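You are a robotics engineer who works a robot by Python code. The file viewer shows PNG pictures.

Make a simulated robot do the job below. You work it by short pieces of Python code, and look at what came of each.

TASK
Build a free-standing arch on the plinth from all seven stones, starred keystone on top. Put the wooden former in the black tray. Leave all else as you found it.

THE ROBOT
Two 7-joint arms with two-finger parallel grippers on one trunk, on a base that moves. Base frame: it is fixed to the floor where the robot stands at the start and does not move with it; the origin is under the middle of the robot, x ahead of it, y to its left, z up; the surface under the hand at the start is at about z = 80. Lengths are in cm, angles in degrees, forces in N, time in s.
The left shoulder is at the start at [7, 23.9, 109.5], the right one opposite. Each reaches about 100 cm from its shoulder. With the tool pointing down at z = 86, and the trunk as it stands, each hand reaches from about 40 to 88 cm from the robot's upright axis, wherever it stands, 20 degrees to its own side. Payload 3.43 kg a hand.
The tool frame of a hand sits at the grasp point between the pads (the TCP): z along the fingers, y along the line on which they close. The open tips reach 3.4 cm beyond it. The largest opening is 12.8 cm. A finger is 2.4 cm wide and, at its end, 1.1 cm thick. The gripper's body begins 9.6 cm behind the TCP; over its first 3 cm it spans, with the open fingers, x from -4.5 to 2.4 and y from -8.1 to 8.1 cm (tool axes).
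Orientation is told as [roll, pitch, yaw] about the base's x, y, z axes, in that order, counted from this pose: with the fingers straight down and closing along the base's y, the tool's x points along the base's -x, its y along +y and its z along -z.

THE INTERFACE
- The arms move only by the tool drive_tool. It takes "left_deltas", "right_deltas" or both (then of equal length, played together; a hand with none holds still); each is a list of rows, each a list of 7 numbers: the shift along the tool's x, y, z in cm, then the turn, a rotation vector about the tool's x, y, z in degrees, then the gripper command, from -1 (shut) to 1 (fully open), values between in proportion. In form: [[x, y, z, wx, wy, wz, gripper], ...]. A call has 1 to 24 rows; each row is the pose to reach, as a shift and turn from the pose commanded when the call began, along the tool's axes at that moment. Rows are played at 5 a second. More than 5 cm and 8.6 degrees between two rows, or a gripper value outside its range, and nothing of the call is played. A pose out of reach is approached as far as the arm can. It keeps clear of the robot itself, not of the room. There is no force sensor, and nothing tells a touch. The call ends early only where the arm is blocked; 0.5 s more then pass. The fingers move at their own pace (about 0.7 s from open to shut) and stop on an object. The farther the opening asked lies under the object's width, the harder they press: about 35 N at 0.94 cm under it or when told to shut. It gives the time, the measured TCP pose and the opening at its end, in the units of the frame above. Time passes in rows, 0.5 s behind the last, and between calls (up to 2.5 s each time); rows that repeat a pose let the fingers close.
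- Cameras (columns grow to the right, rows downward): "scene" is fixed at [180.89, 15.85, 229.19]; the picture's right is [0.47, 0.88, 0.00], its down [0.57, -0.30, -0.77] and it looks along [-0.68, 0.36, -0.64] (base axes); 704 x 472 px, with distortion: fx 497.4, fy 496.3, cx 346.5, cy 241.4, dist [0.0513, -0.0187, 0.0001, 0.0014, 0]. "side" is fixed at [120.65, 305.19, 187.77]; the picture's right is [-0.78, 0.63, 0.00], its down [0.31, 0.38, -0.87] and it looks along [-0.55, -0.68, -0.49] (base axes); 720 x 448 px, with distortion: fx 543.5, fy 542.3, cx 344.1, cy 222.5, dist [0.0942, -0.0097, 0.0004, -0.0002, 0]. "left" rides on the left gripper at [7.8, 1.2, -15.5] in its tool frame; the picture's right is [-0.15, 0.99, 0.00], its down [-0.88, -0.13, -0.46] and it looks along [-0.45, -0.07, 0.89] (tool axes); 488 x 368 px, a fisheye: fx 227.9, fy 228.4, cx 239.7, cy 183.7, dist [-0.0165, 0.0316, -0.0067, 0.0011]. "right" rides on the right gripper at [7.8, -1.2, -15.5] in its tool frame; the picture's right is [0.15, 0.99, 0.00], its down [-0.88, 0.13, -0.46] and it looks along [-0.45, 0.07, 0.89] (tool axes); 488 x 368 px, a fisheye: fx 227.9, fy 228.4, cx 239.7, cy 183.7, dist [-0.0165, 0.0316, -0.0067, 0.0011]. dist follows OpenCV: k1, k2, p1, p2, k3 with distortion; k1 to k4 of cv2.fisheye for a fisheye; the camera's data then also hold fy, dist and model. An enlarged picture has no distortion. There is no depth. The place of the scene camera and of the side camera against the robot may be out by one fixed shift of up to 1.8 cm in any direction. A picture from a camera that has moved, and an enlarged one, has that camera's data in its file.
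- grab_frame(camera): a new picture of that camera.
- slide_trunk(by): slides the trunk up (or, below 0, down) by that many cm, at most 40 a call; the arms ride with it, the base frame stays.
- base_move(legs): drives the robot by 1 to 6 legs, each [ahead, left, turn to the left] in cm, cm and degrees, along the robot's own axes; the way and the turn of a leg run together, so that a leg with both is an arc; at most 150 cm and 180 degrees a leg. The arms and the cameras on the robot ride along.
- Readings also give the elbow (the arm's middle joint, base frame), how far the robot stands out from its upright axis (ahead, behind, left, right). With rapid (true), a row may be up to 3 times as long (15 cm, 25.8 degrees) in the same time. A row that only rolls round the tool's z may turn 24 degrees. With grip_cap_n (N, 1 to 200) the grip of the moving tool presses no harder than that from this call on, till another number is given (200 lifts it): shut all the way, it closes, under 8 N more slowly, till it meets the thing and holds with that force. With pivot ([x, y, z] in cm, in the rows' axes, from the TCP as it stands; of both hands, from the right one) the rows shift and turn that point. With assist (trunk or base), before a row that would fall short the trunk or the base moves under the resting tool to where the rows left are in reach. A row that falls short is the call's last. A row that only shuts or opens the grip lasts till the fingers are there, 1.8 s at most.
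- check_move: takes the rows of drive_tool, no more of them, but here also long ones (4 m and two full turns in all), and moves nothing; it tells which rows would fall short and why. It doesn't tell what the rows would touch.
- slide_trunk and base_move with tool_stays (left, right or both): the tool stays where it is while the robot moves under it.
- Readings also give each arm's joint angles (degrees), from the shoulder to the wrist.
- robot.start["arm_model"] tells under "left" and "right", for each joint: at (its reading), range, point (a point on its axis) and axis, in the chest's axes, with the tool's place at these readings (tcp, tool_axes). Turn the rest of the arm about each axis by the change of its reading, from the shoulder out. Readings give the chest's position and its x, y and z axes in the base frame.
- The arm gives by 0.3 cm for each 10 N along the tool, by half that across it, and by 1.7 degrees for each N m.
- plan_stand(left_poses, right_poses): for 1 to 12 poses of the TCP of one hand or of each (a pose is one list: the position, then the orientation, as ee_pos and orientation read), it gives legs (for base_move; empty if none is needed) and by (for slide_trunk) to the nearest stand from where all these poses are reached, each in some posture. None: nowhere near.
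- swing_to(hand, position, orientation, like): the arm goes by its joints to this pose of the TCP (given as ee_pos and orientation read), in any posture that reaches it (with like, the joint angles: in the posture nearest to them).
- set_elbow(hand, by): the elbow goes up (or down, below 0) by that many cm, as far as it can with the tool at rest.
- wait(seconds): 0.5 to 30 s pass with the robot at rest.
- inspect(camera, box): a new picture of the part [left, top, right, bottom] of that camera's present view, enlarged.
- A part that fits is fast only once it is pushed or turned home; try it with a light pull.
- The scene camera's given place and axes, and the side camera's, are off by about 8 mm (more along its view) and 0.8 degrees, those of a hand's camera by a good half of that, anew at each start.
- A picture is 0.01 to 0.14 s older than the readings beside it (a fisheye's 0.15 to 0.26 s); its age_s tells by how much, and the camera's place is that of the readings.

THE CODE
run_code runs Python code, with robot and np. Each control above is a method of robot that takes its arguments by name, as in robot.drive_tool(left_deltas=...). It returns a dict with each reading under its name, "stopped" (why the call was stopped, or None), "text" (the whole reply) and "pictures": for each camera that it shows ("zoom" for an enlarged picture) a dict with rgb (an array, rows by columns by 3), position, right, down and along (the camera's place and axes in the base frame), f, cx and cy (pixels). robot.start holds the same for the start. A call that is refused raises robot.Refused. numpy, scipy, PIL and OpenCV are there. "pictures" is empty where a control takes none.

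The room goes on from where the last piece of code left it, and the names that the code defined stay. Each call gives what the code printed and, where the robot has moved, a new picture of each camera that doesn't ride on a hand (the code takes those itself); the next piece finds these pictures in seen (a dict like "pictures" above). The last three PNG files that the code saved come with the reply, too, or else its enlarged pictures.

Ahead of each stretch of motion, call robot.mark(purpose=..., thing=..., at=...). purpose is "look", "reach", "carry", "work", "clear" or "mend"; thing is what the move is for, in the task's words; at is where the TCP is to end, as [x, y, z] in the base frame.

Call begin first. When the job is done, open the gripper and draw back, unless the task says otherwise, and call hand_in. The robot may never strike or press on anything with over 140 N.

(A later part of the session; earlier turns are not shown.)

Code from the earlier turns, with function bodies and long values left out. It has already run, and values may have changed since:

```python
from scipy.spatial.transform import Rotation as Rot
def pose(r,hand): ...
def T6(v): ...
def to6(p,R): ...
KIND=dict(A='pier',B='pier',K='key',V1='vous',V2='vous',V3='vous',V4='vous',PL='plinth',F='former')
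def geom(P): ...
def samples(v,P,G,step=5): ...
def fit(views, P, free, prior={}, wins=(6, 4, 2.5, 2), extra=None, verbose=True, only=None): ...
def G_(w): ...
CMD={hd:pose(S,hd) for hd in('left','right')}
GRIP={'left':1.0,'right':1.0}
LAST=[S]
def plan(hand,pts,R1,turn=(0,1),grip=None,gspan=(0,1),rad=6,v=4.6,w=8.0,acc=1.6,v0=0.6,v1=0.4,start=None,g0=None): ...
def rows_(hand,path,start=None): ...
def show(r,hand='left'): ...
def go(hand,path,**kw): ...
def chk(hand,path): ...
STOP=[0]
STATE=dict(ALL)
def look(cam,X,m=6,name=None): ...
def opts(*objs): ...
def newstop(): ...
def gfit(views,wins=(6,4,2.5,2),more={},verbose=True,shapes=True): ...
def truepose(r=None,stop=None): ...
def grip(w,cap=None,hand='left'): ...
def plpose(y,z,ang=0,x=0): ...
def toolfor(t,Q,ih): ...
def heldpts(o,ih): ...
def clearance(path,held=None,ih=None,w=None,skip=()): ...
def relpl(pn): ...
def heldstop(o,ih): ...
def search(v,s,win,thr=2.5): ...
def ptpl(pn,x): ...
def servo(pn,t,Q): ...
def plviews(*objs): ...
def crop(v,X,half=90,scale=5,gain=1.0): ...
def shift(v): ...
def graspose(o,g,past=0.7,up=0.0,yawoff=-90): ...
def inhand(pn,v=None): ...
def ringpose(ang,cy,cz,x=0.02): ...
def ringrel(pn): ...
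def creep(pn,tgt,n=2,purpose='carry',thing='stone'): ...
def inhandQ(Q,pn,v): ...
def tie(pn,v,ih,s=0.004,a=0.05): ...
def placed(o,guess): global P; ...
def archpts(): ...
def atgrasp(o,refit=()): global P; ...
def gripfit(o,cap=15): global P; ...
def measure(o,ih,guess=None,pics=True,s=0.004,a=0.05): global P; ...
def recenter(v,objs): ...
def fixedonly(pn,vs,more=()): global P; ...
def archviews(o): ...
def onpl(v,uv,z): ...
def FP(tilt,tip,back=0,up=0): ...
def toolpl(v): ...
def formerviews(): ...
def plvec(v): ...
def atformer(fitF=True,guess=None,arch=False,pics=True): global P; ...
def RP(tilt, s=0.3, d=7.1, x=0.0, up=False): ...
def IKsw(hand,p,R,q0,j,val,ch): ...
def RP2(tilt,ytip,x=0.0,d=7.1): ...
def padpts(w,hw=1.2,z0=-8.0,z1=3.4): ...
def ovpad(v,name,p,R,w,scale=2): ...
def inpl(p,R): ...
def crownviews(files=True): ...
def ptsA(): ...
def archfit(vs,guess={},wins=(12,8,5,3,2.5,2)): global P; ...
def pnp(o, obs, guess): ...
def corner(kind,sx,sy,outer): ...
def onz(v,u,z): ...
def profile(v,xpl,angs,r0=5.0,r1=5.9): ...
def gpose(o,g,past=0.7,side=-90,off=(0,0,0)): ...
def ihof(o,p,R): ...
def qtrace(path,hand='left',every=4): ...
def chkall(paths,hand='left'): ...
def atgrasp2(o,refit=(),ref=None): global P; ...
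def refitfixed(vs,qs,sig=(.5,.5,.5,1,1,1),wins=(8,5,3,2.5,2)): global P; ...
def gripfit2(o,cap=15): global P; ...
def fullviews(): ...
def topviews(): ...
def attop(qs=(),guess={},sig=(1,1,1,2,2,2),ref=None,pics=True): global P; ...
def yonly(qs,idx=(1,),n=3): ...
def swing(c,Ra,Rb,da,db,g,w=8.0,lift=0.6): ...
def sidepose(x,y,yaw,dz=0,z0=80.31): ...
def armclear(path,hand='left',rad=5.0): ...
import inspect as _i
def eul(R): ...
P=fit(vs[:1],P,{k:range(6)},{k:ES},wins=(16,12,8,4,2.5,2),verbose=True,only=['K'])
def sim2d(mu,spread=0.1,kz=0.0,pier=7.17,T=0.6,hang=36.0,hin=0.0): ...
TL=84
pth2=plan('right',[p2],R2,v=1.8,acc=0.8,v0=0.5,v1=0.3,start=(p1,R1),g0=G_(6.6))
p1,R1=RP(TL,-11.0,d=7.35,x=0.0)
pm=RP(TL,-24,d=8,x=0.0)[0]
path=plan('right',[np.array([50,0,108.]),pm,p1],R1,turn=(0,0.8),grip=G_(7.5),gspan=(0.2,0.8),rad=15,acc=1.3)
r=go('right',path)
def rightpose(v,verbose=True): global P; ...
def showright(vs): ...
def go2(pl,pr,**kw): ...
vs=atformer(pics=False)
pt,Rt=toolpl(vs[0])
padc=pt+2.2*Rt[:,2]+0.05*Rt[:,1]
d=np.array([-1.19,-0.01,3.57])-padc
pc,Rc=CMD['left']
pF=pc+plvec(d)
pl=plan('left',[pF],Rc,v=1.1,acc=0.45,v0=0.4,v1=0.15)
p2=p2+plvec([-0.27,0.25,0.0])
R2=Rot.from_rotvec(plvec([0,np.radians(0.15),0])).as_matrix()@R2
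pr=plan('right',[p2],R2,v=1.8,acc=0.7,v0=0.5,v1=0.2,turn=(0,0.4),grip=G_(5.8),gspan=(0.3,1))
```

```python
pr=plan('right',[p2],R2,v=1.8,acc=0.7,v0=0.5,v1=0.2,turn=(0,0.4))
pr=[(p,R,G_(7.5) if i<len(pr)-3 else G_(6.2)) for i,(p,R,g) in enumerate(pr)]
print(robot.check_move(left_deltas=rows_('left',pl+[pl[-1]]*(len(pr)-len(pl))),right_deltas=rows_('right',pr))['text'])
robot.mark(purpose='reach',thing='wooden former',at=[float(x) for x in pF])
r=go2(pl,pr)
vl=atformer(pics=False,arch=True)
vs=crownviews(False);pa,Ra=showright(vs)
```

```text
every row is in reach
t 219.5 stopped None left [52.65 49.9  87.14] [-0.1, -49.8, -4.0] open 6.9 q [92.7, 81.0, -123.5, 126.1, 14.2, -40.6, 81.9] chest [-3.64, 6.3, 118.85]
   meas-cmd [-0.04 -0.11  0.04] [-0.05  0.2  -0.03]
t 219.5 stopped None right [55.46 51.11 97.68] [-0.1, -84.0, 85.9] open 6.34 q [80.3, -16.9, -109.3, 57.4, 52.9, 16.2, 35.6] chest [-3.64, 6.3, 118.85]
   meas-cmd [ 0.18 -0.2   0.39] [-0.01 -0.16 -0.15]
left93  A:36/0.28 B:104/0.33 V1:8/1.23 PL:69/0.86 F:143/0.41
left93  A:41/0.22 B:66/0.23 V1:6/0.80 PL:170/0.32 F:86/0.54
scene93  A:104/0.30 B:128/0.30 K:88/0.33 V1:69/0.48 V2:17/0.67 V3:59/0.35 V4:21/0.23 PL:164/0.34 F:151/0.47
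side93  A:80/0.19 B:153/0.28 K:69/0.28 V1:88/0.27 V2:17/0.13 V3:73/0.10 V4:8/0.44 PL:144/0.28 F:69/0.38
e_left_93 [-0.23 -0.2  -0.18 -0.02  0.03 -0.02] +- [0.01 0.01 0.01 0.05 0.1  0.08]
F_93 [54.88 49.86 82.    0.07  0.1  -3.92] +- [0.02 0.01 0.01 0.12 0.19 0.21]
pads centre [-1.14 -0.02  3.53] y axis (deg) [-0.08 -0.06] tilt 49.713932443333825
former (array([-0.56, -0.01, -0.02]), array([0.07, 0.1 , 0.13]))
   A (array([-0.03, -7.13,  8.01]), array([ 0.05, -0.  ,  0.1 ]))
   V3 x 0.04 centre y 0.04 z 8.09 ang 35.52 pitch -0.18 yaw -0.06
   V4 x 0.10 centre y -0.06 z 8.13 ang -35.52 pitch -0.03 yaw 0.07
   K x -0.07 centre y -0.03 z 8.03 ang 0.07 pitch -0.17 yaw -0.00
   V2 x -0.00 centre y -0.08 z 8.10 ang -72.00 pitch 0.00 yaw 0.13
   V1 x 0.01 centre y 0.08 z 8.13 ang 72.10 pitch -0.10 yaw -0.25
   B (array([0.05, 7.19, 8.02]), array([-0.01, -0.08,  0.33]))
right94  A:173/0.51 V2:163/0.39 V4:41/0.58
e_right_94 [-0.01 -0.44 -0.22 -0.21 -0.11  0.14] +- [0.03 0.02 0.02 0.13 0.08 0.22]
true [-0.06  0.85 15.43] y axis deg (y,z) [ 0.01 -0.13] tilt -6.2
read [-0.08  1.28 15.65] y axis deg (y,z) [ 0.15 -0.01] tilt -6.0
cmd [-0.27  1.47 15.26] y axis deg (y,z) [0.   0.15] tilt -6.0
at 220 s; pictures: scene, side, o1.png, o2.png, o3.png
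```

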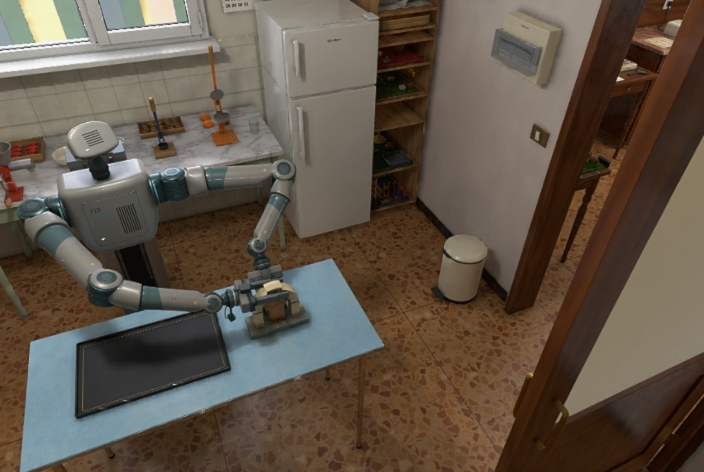

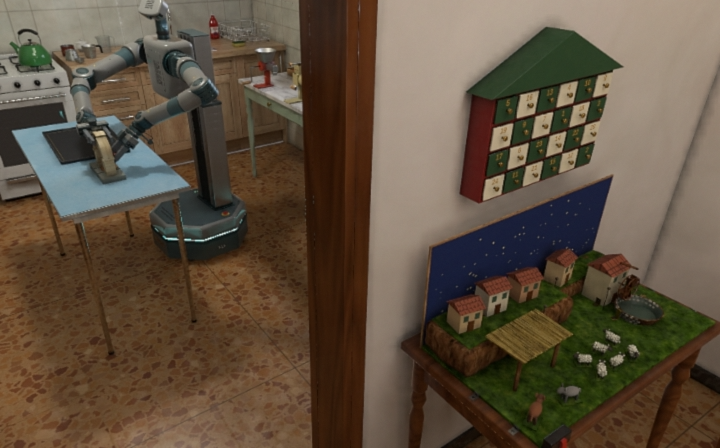

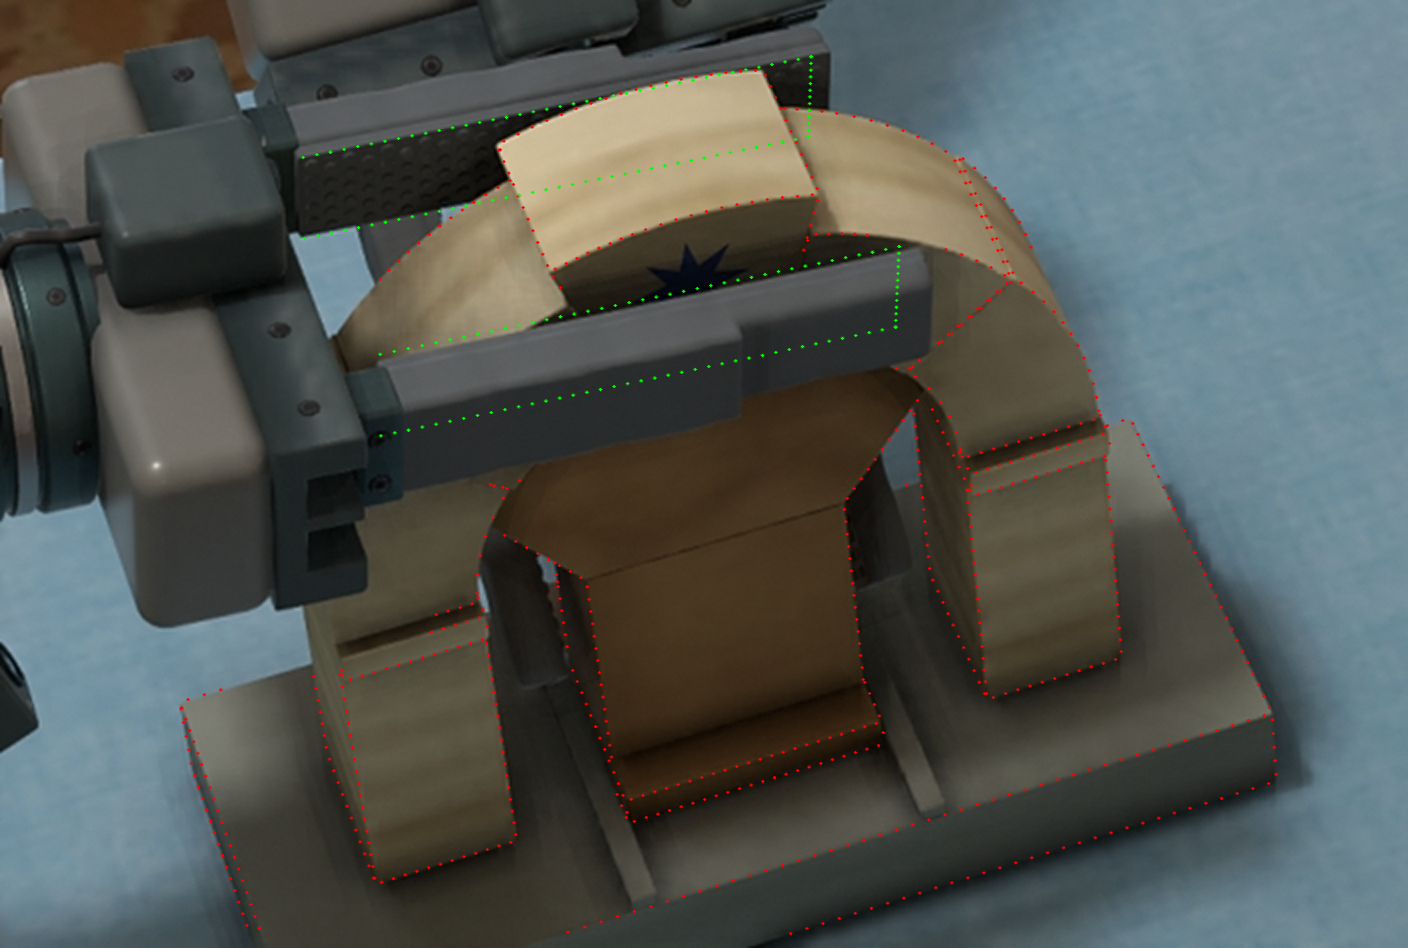

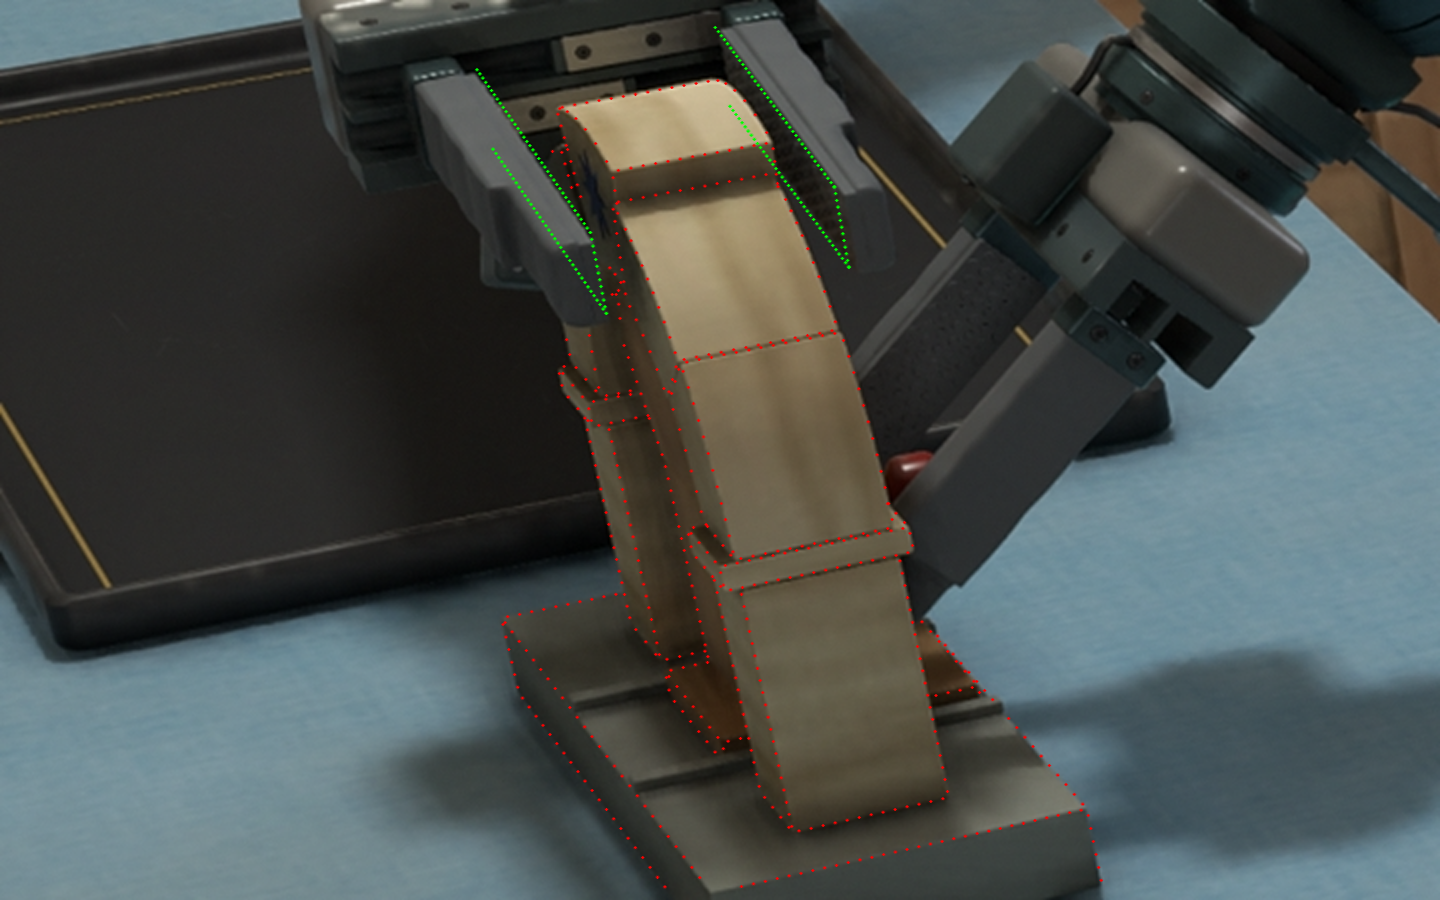

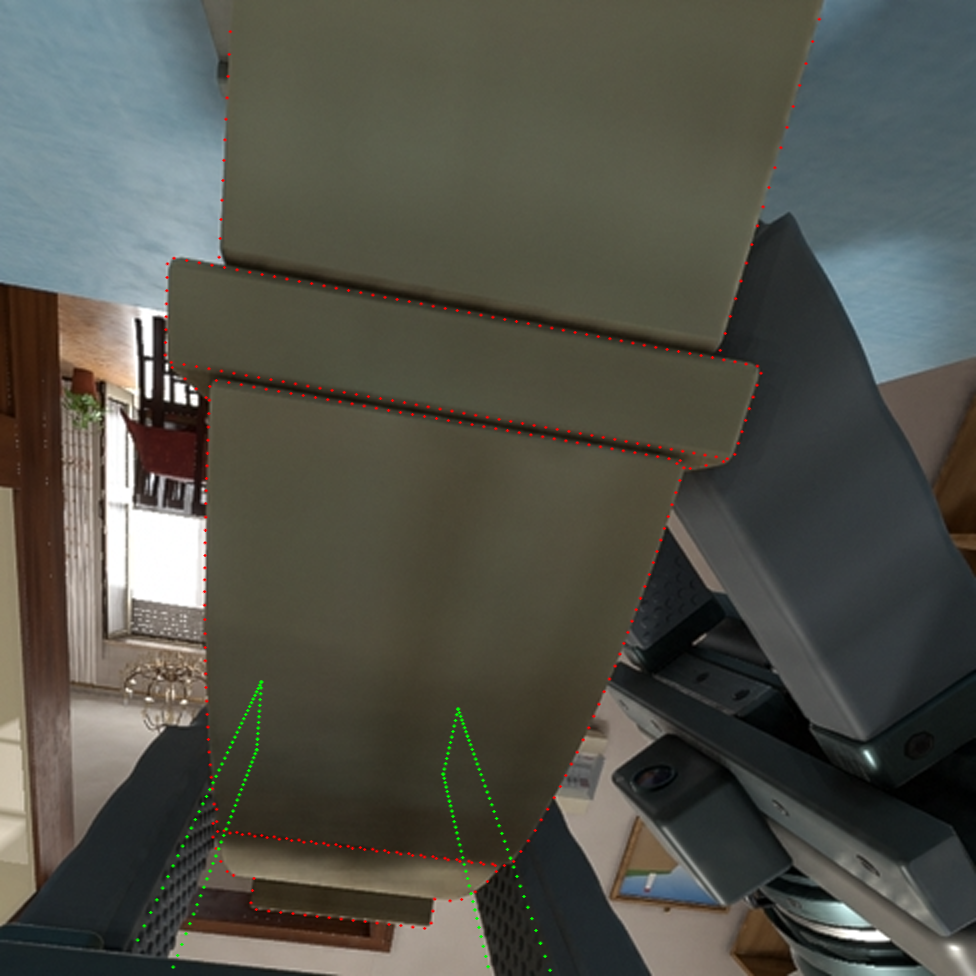

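```python
r=grip(0,cap=25);show(r,'right')
vl=atformer(pics=False,arch=True);IHF=inhand(STATE['F']);print(IHF[0])
vs=crownviews(False);pa,Ra=showright(vs)
```

```text
t 221.3 stopped None left [52.67 49.9  87.12] [-0.1, -49.8, -4.0] open 5.99 q [92.7, 80.9, -123.5, 126.1, 14.3, -40.7, 81.9] chest [-3.59, 6.32, 118.85]
   meas-cmd [-0.02 -0.11  0.02] [-0.05  0.2  -0.03]
t 221.3 stopped None right [55.43 51.15 97.61] [-0.3, -84.1, 86.0] open 6.34 q [80.0, -16.8, -109.0, 57.4, 52.8, 16.3, 35.3] chest [-3.59, 6.32, 118.85]
   meas-cmd [ 0.15 -0.16  0.32] [ 0.09 -0.19 -0.25]
left95  A:35/0.20 B:117/0.30 V1:12/1.38 PL:70/1.10 F:122/0.54
left95  A:48/0.27 B:71/0.22 V1:9/0.80 PL:167/0.48 F:78/0.48
scene95  A:104/0.29 B:131/0.26 K:88/0.30 V1:70/0.43 V2:16/0.45 V3:59/0.30 V4:20/0.41 PL:168/0.38 F:134/0.71
side95  A:80/0.15 B:152/0.29 K:68/0.22 V1:88/0.30 V2:15/0.08 V3:78/0.13 V4:8/0.24 PL:146/0.28 F:69/0.58
e_left_95 [-0.23 -0.19 -0.19  0.01  0.01 -0.06] +- [0.01 0.01 0.01 0.05 0.1  0.08]
F_95 [54.89 49.85 82.09  0.16  0.3  -4.17] +- [0.02 0.01 0.01 0.13 0.18 0.23]
pads centre [-1.12 -0.02  3.51] y axis (deg) [-0.06 -0.05] tilt 49.68021170022748
former (array([-0.55, -0.02,  0.06]), array([ 0.16,  0.3 , -0.13]))
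   A (array([-0.03, -7.13,  8.01]), array([ 0.07, -0.  ,  0.09]))
   V3 x 0.03 centre y 0.05 z 8.08 ang 35.49 pitch -0.18 yaw -0.02
   V4 x 0.09 centre y -0.05 z 8.13 ang -35.52 pitch -0.04 yaw 0.07
   K x -0.07 centre y -0.04 z 8.03 ang 0.08 pitch -0.14 yaw 0.06
   V2 x -0.01 centre y -0.09 z 8.09 ang -71.99 pitch 0.01 yaw 0.13
   V1 x 0.01 centre y 0.09 z 8.12 ang 72.15 pitch -0.12 yaw -0.25
   B (array([0.05, 7.19, 8.02]), array([-0.03, -0.08,  0.33]))
[2.26 0.06 4.86]
right96  A:179/0.56 V2:163/0.38 V4:39/0.37
e_right_96 [ 0.02 -0.14 -0.19 -0.22 -0.1   0.15] +- [0.03 0.02 0.02 0.13 0.07 0.22]
true [-0.09  1.18 15.4 ] y axis deg (y,z) [ 0.1  -0.15] tilt -6.12
read [-0.11  1.32 15.58] y axis deg (y,z) [ 0.25 -0.03] tilt -5.9
cmd [-0.27  1.47 15.26] y axis deg (y,z) [0.   0.15] tilt -6.0
at 221 s; pictures: scene, side, o1.png, o2.png, o3.png
```

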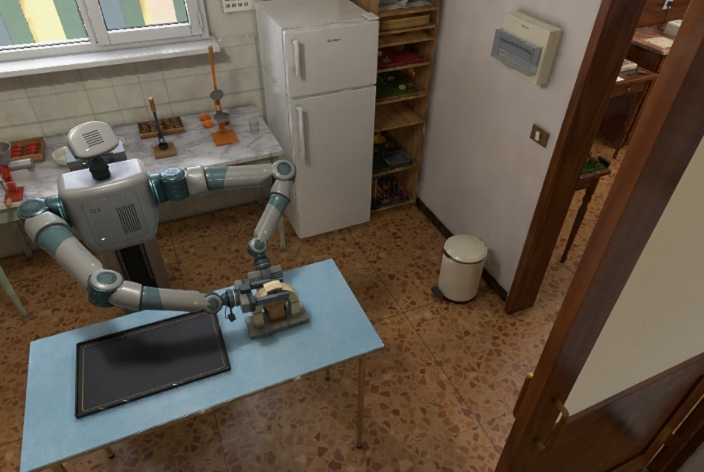

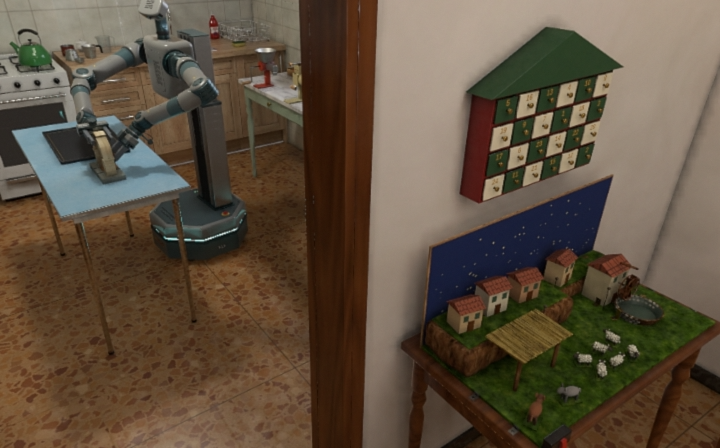

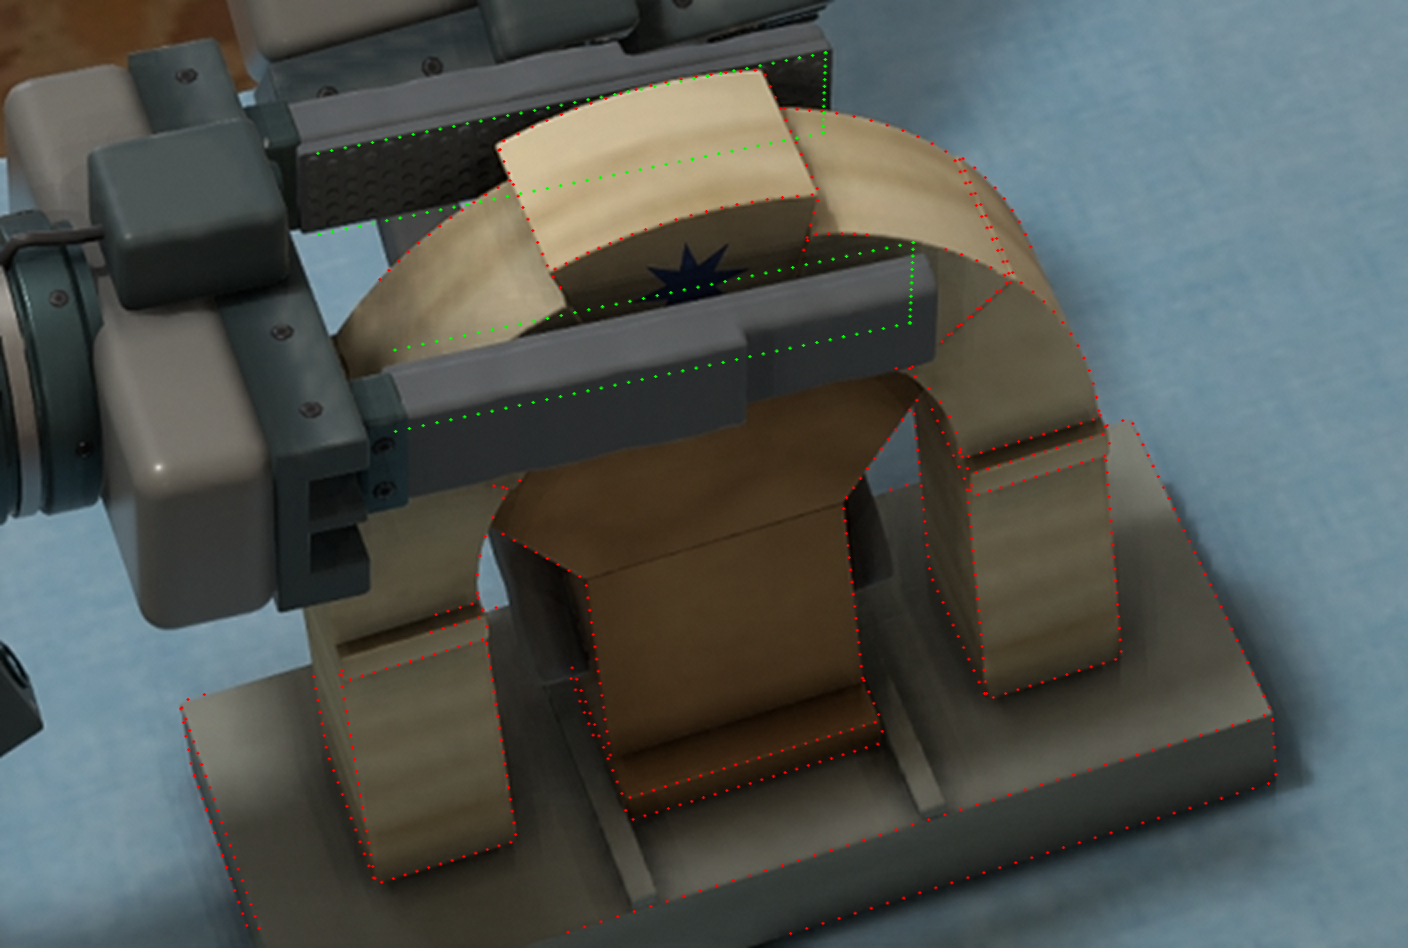

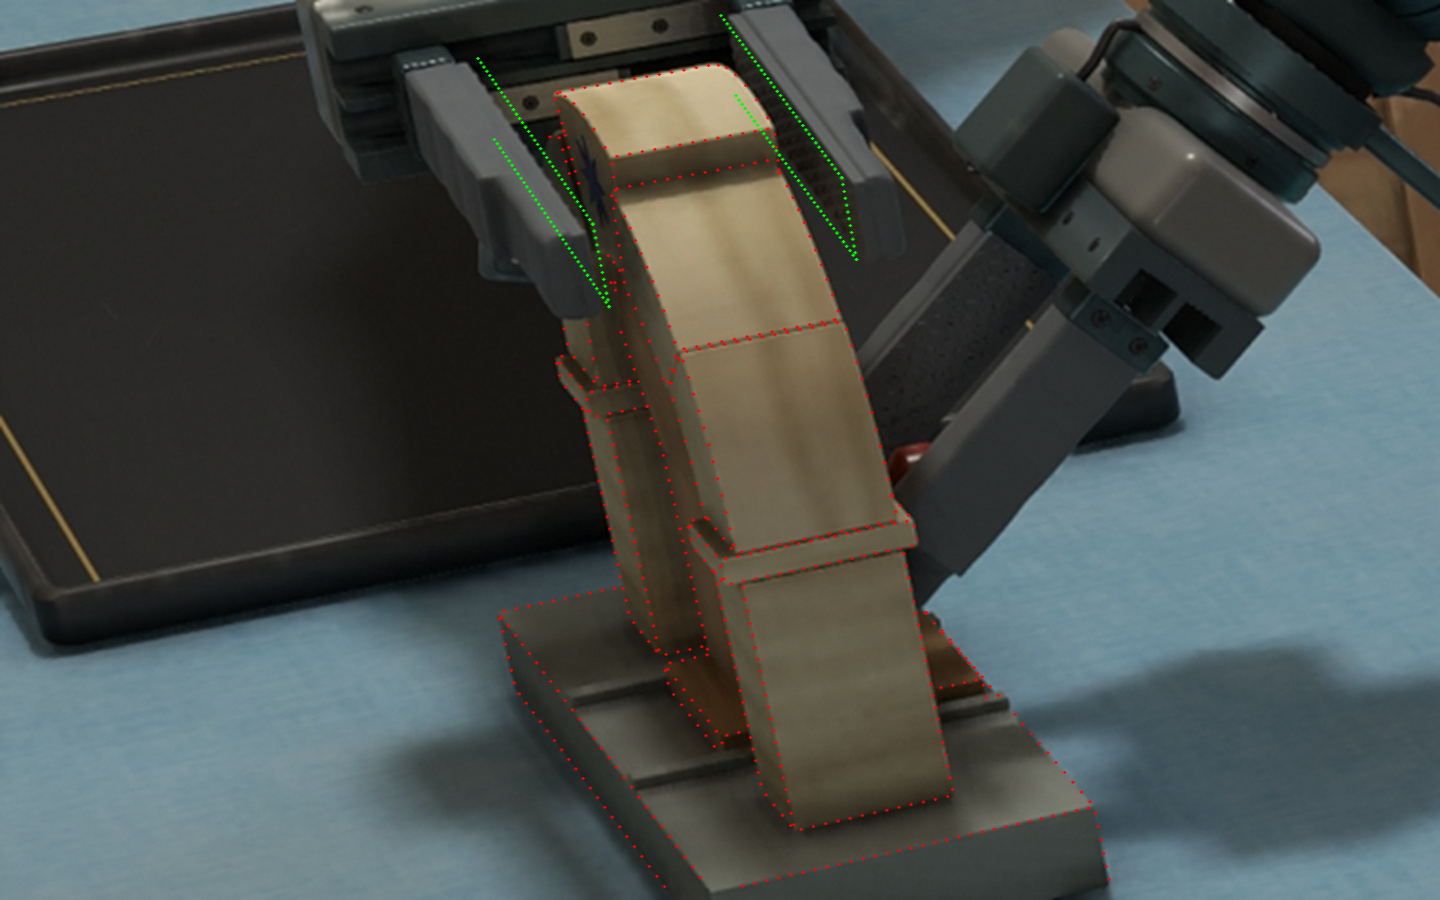

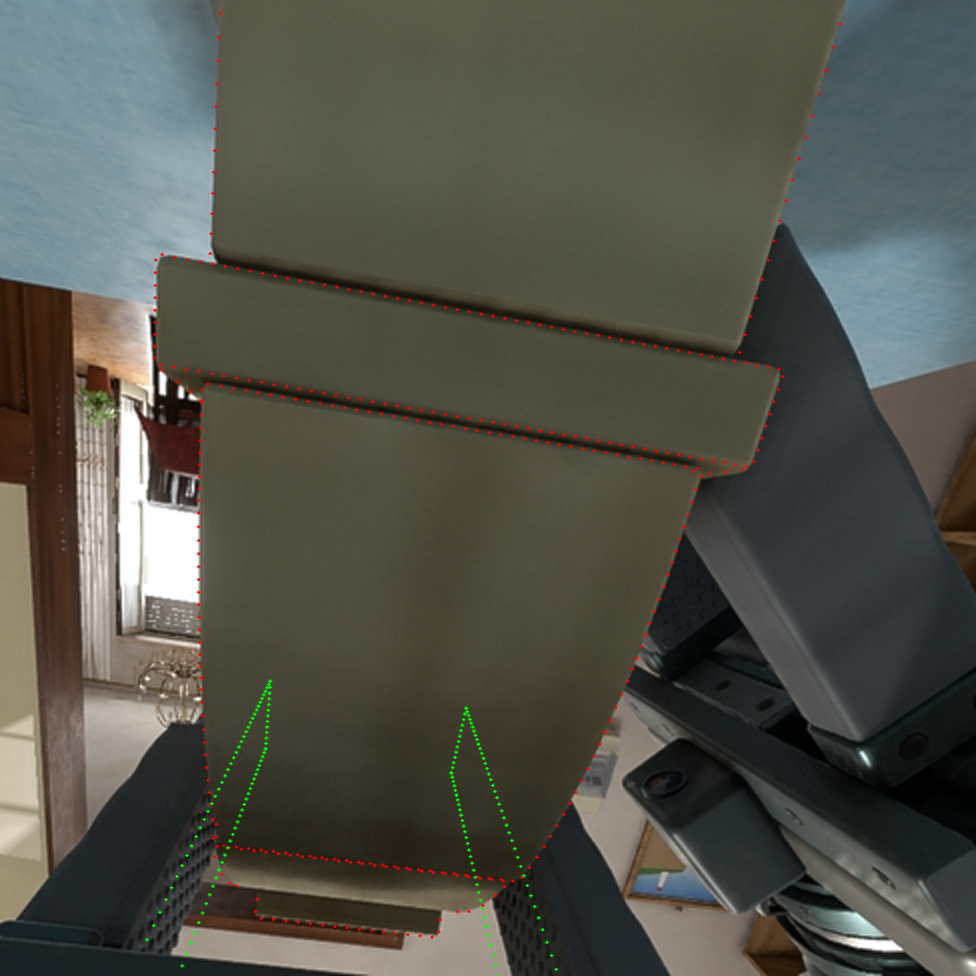

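```python
g=robot.grab_frame(camera='side');print(g['text'])
pm_,Rm_=pa,Ra;w=LAST[0]['right_opening']
tips=pa+padpts(w,z0=0)@Ra.T
v1=look('side',np.r_[tips,opts('K')],m=6);v2=look('scene',np.r_[tips,opts('K')],m=4)
for v in(v1,v2): recenter(v,['K','V3','V1'])
ovpad(v1,'o1.png',pa,Ra,w);ovpad(v2,'o2.png',pa,Ra,w)
```

```text
taken
at 221 s; pictures: o1.png, o2.png
```

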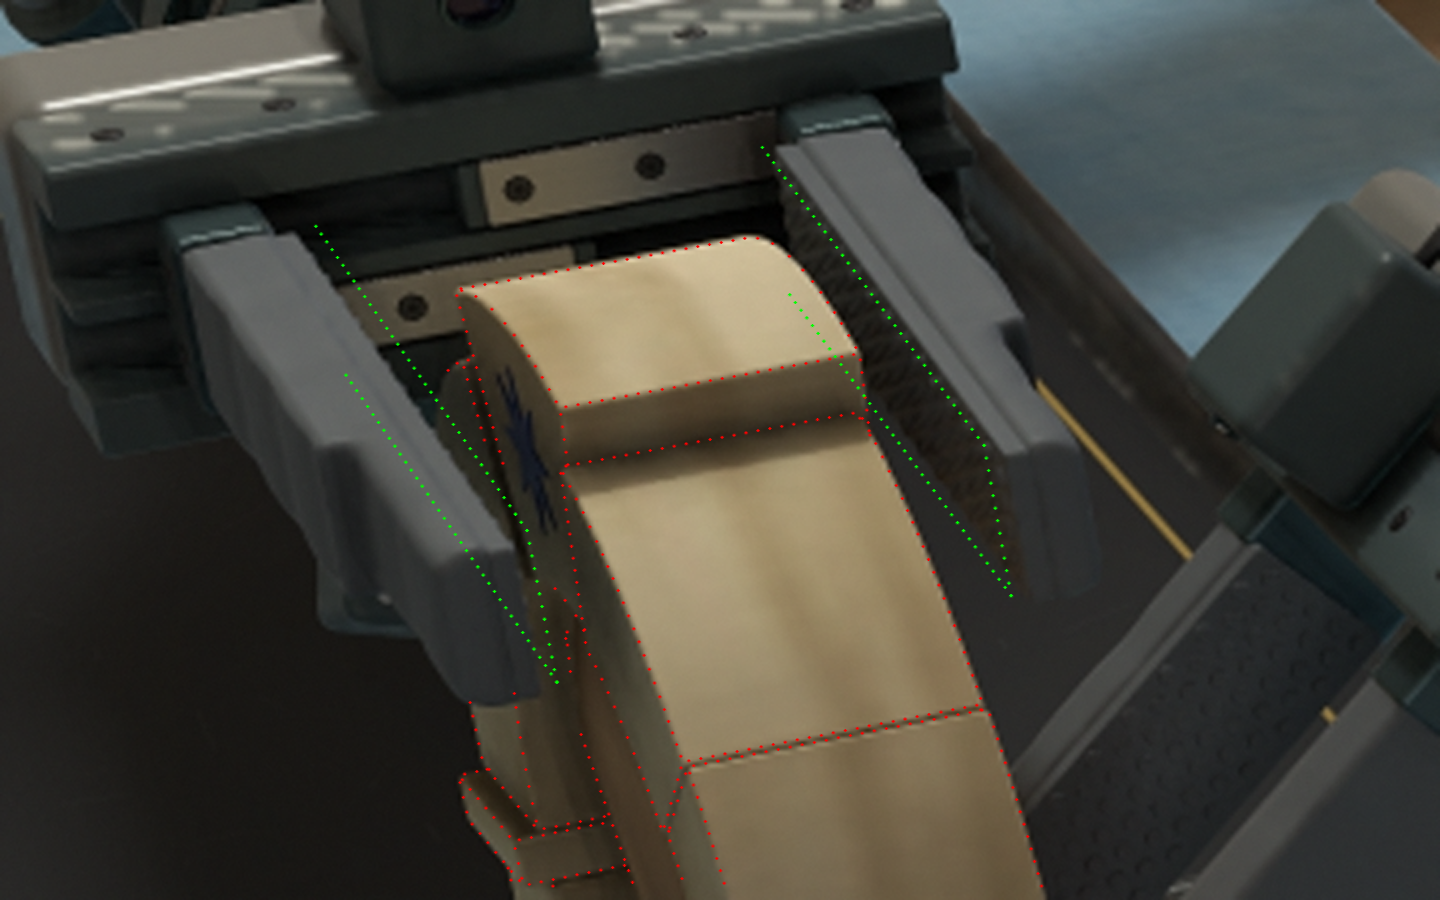

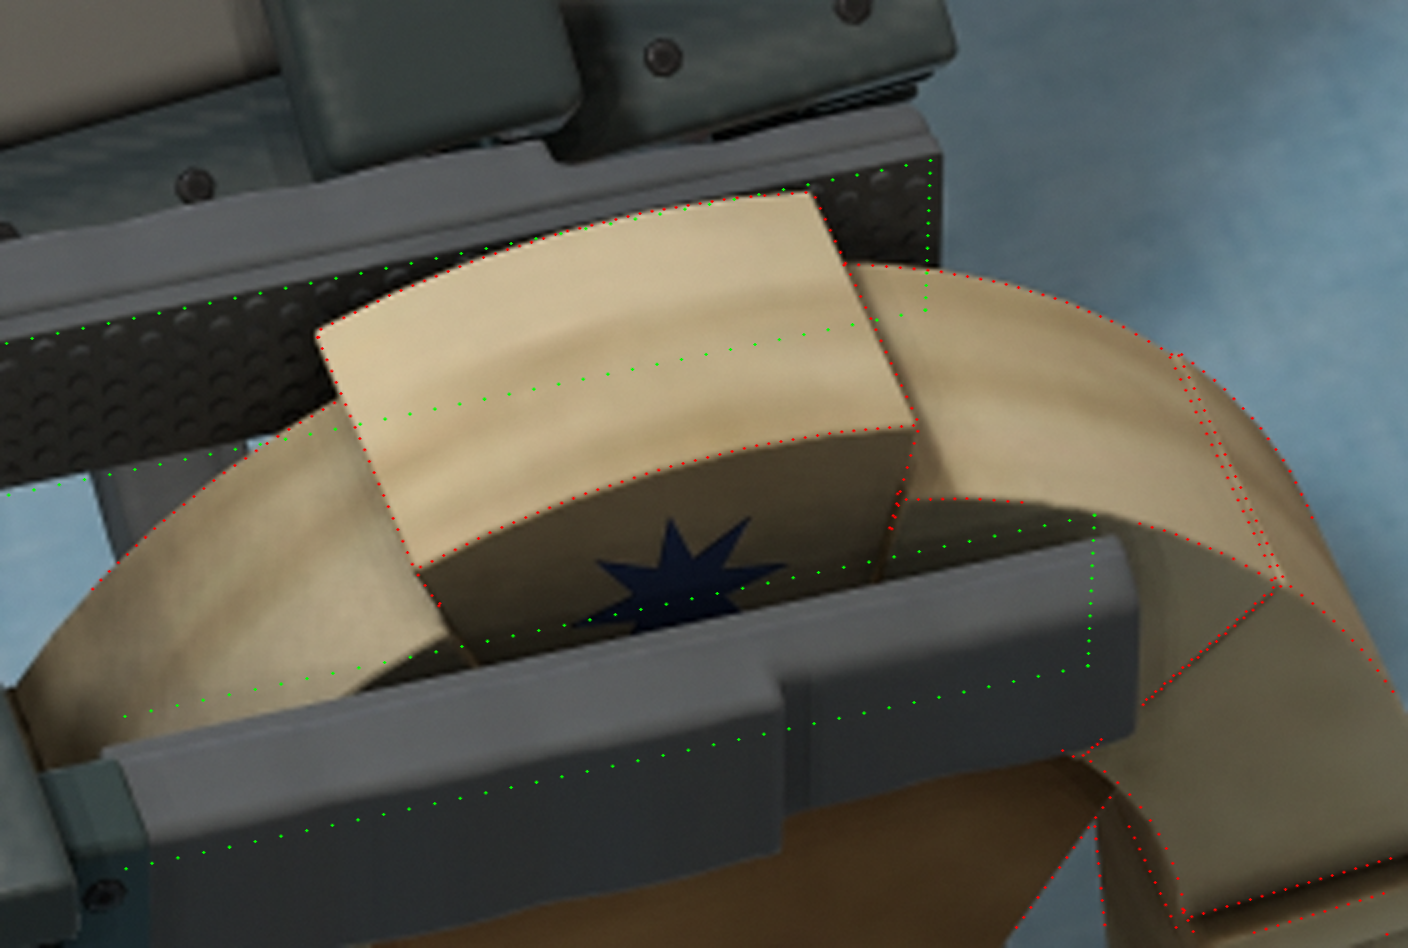

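```python
p,R=CMD['right'];pn_=p+plvec([0.09,0,0])
robot.mark(purpose='work',thing='three top stones of the arch (hold them still)',at=[float(x) for x in pn_])
r=go('right',[(pn_,R,G_(5.5)),(pn_,R,G_(5.0)),(pn_,R,G_(4.6)),(pn_,R,G_(4.25)),(pn_,R,-1.0)],grip_cap_n=25);show(r,'left')
QS=['A','V2','V4','K','V3','V1','B','F']
def ringfit(vs,dF=0,keep=True,wins=(10,6,4,2.5,2),sig=(.3,.3,.3,1,1,1)):
    global P
    for q in QS:
        pn='%s_c%d'%(q,STOP[0]);t,Q=T6(P[STATE[q]]);P[pn]=to6(t+plvec([dF if q=='F' else 0,0,0]),Q);STATE[q]=pn
    for v in vs: v['objs']=dict(STATE)
    P=fit(vs,P,{STATE[q]:range(6) for q in QS},{STATE[q]:(P[STATE[q]].copy(),list(sig)) for q in QS},wins=wins,verbose=False)
    for q in QS: print('  ',q,ringrel(STATE[q]) if KIND[q] in('vous','key') else relpl(STATE[q]))
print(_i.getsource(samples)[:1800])
vs=crownviews(False);ringfit(vs[:2]);pa,Ra=showright(vs)
```

```text
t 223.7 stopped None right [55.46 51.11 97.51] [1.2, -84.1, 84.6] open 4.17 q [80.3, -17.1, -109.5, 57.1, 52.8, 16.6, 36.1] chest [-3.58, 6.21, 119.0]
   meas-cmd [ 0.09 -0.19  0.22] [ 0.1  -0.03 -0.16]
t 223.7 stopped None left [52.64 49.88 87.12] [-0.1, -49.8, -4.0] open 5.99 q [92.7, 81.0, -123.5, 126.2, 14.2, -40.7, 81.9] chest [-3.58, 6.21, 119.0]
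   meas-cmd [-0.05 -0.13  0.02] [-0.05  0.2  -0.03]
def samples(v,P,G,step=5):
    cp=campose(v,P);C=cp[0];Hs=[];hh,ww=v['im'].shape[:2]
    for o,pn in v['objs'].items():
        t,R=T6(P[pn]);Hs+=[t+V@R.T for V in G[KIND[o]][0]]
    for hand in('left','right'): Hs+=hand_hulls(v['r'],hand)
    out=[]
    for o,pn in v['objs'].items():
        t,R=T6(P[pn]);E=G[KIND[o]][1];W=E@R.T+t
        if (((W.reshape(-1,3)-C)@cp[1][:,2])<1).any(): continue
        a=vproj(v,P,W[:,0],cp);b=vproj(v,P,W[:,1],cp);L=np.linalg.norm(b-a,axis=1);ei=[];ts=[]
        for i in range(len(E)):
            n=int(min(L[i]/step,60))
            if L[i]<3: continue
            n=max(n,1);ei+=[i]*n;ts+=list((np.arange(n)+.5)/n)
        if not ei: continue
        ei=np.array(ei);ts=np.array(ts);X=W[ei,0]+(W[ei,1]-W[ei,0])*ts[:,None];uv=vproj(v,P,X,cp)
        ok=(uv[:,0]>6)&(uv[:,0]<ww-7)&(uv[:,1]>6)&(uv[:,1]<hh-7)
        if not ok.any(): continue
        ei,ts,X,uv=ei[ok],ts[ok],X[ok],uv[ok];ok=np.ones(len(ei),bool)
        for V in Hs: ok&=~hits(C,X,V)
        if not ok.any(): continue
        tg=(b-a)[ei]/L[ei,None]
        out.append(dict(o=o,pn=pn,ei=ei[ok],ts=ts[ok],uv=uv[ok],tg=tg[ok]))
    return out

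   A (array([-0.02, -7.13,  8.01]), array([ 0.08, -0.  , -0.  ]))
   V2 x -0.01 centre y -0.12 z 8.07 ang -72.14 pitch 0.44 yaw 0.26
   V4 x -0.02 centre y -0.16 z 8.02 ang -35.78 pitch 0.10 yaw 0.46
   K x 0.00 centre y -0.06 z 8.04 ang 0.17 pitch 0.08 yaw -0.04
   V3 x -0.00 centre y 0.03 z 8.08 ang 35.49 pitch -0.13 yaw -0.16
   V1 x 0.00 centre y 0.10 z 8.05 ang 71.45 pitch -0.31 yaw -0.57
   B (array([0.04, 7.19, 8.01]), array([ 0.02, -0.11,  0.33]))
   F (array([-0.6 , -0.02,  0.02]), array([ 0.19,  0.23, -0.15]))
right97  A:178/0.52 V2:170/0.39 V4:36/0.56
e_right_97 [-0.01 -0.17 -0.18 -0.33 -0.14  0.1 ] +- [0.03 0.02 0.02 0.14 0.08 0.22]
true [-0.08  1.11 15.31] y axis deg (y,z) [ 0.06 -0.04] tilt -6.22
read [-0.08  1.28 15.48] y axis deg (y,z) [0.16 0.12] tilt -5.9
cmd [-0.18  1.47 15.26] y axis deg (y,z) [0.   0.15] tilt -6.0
at 224 s; pictures: scene, side, o1.png, o2.png, o3.png
```

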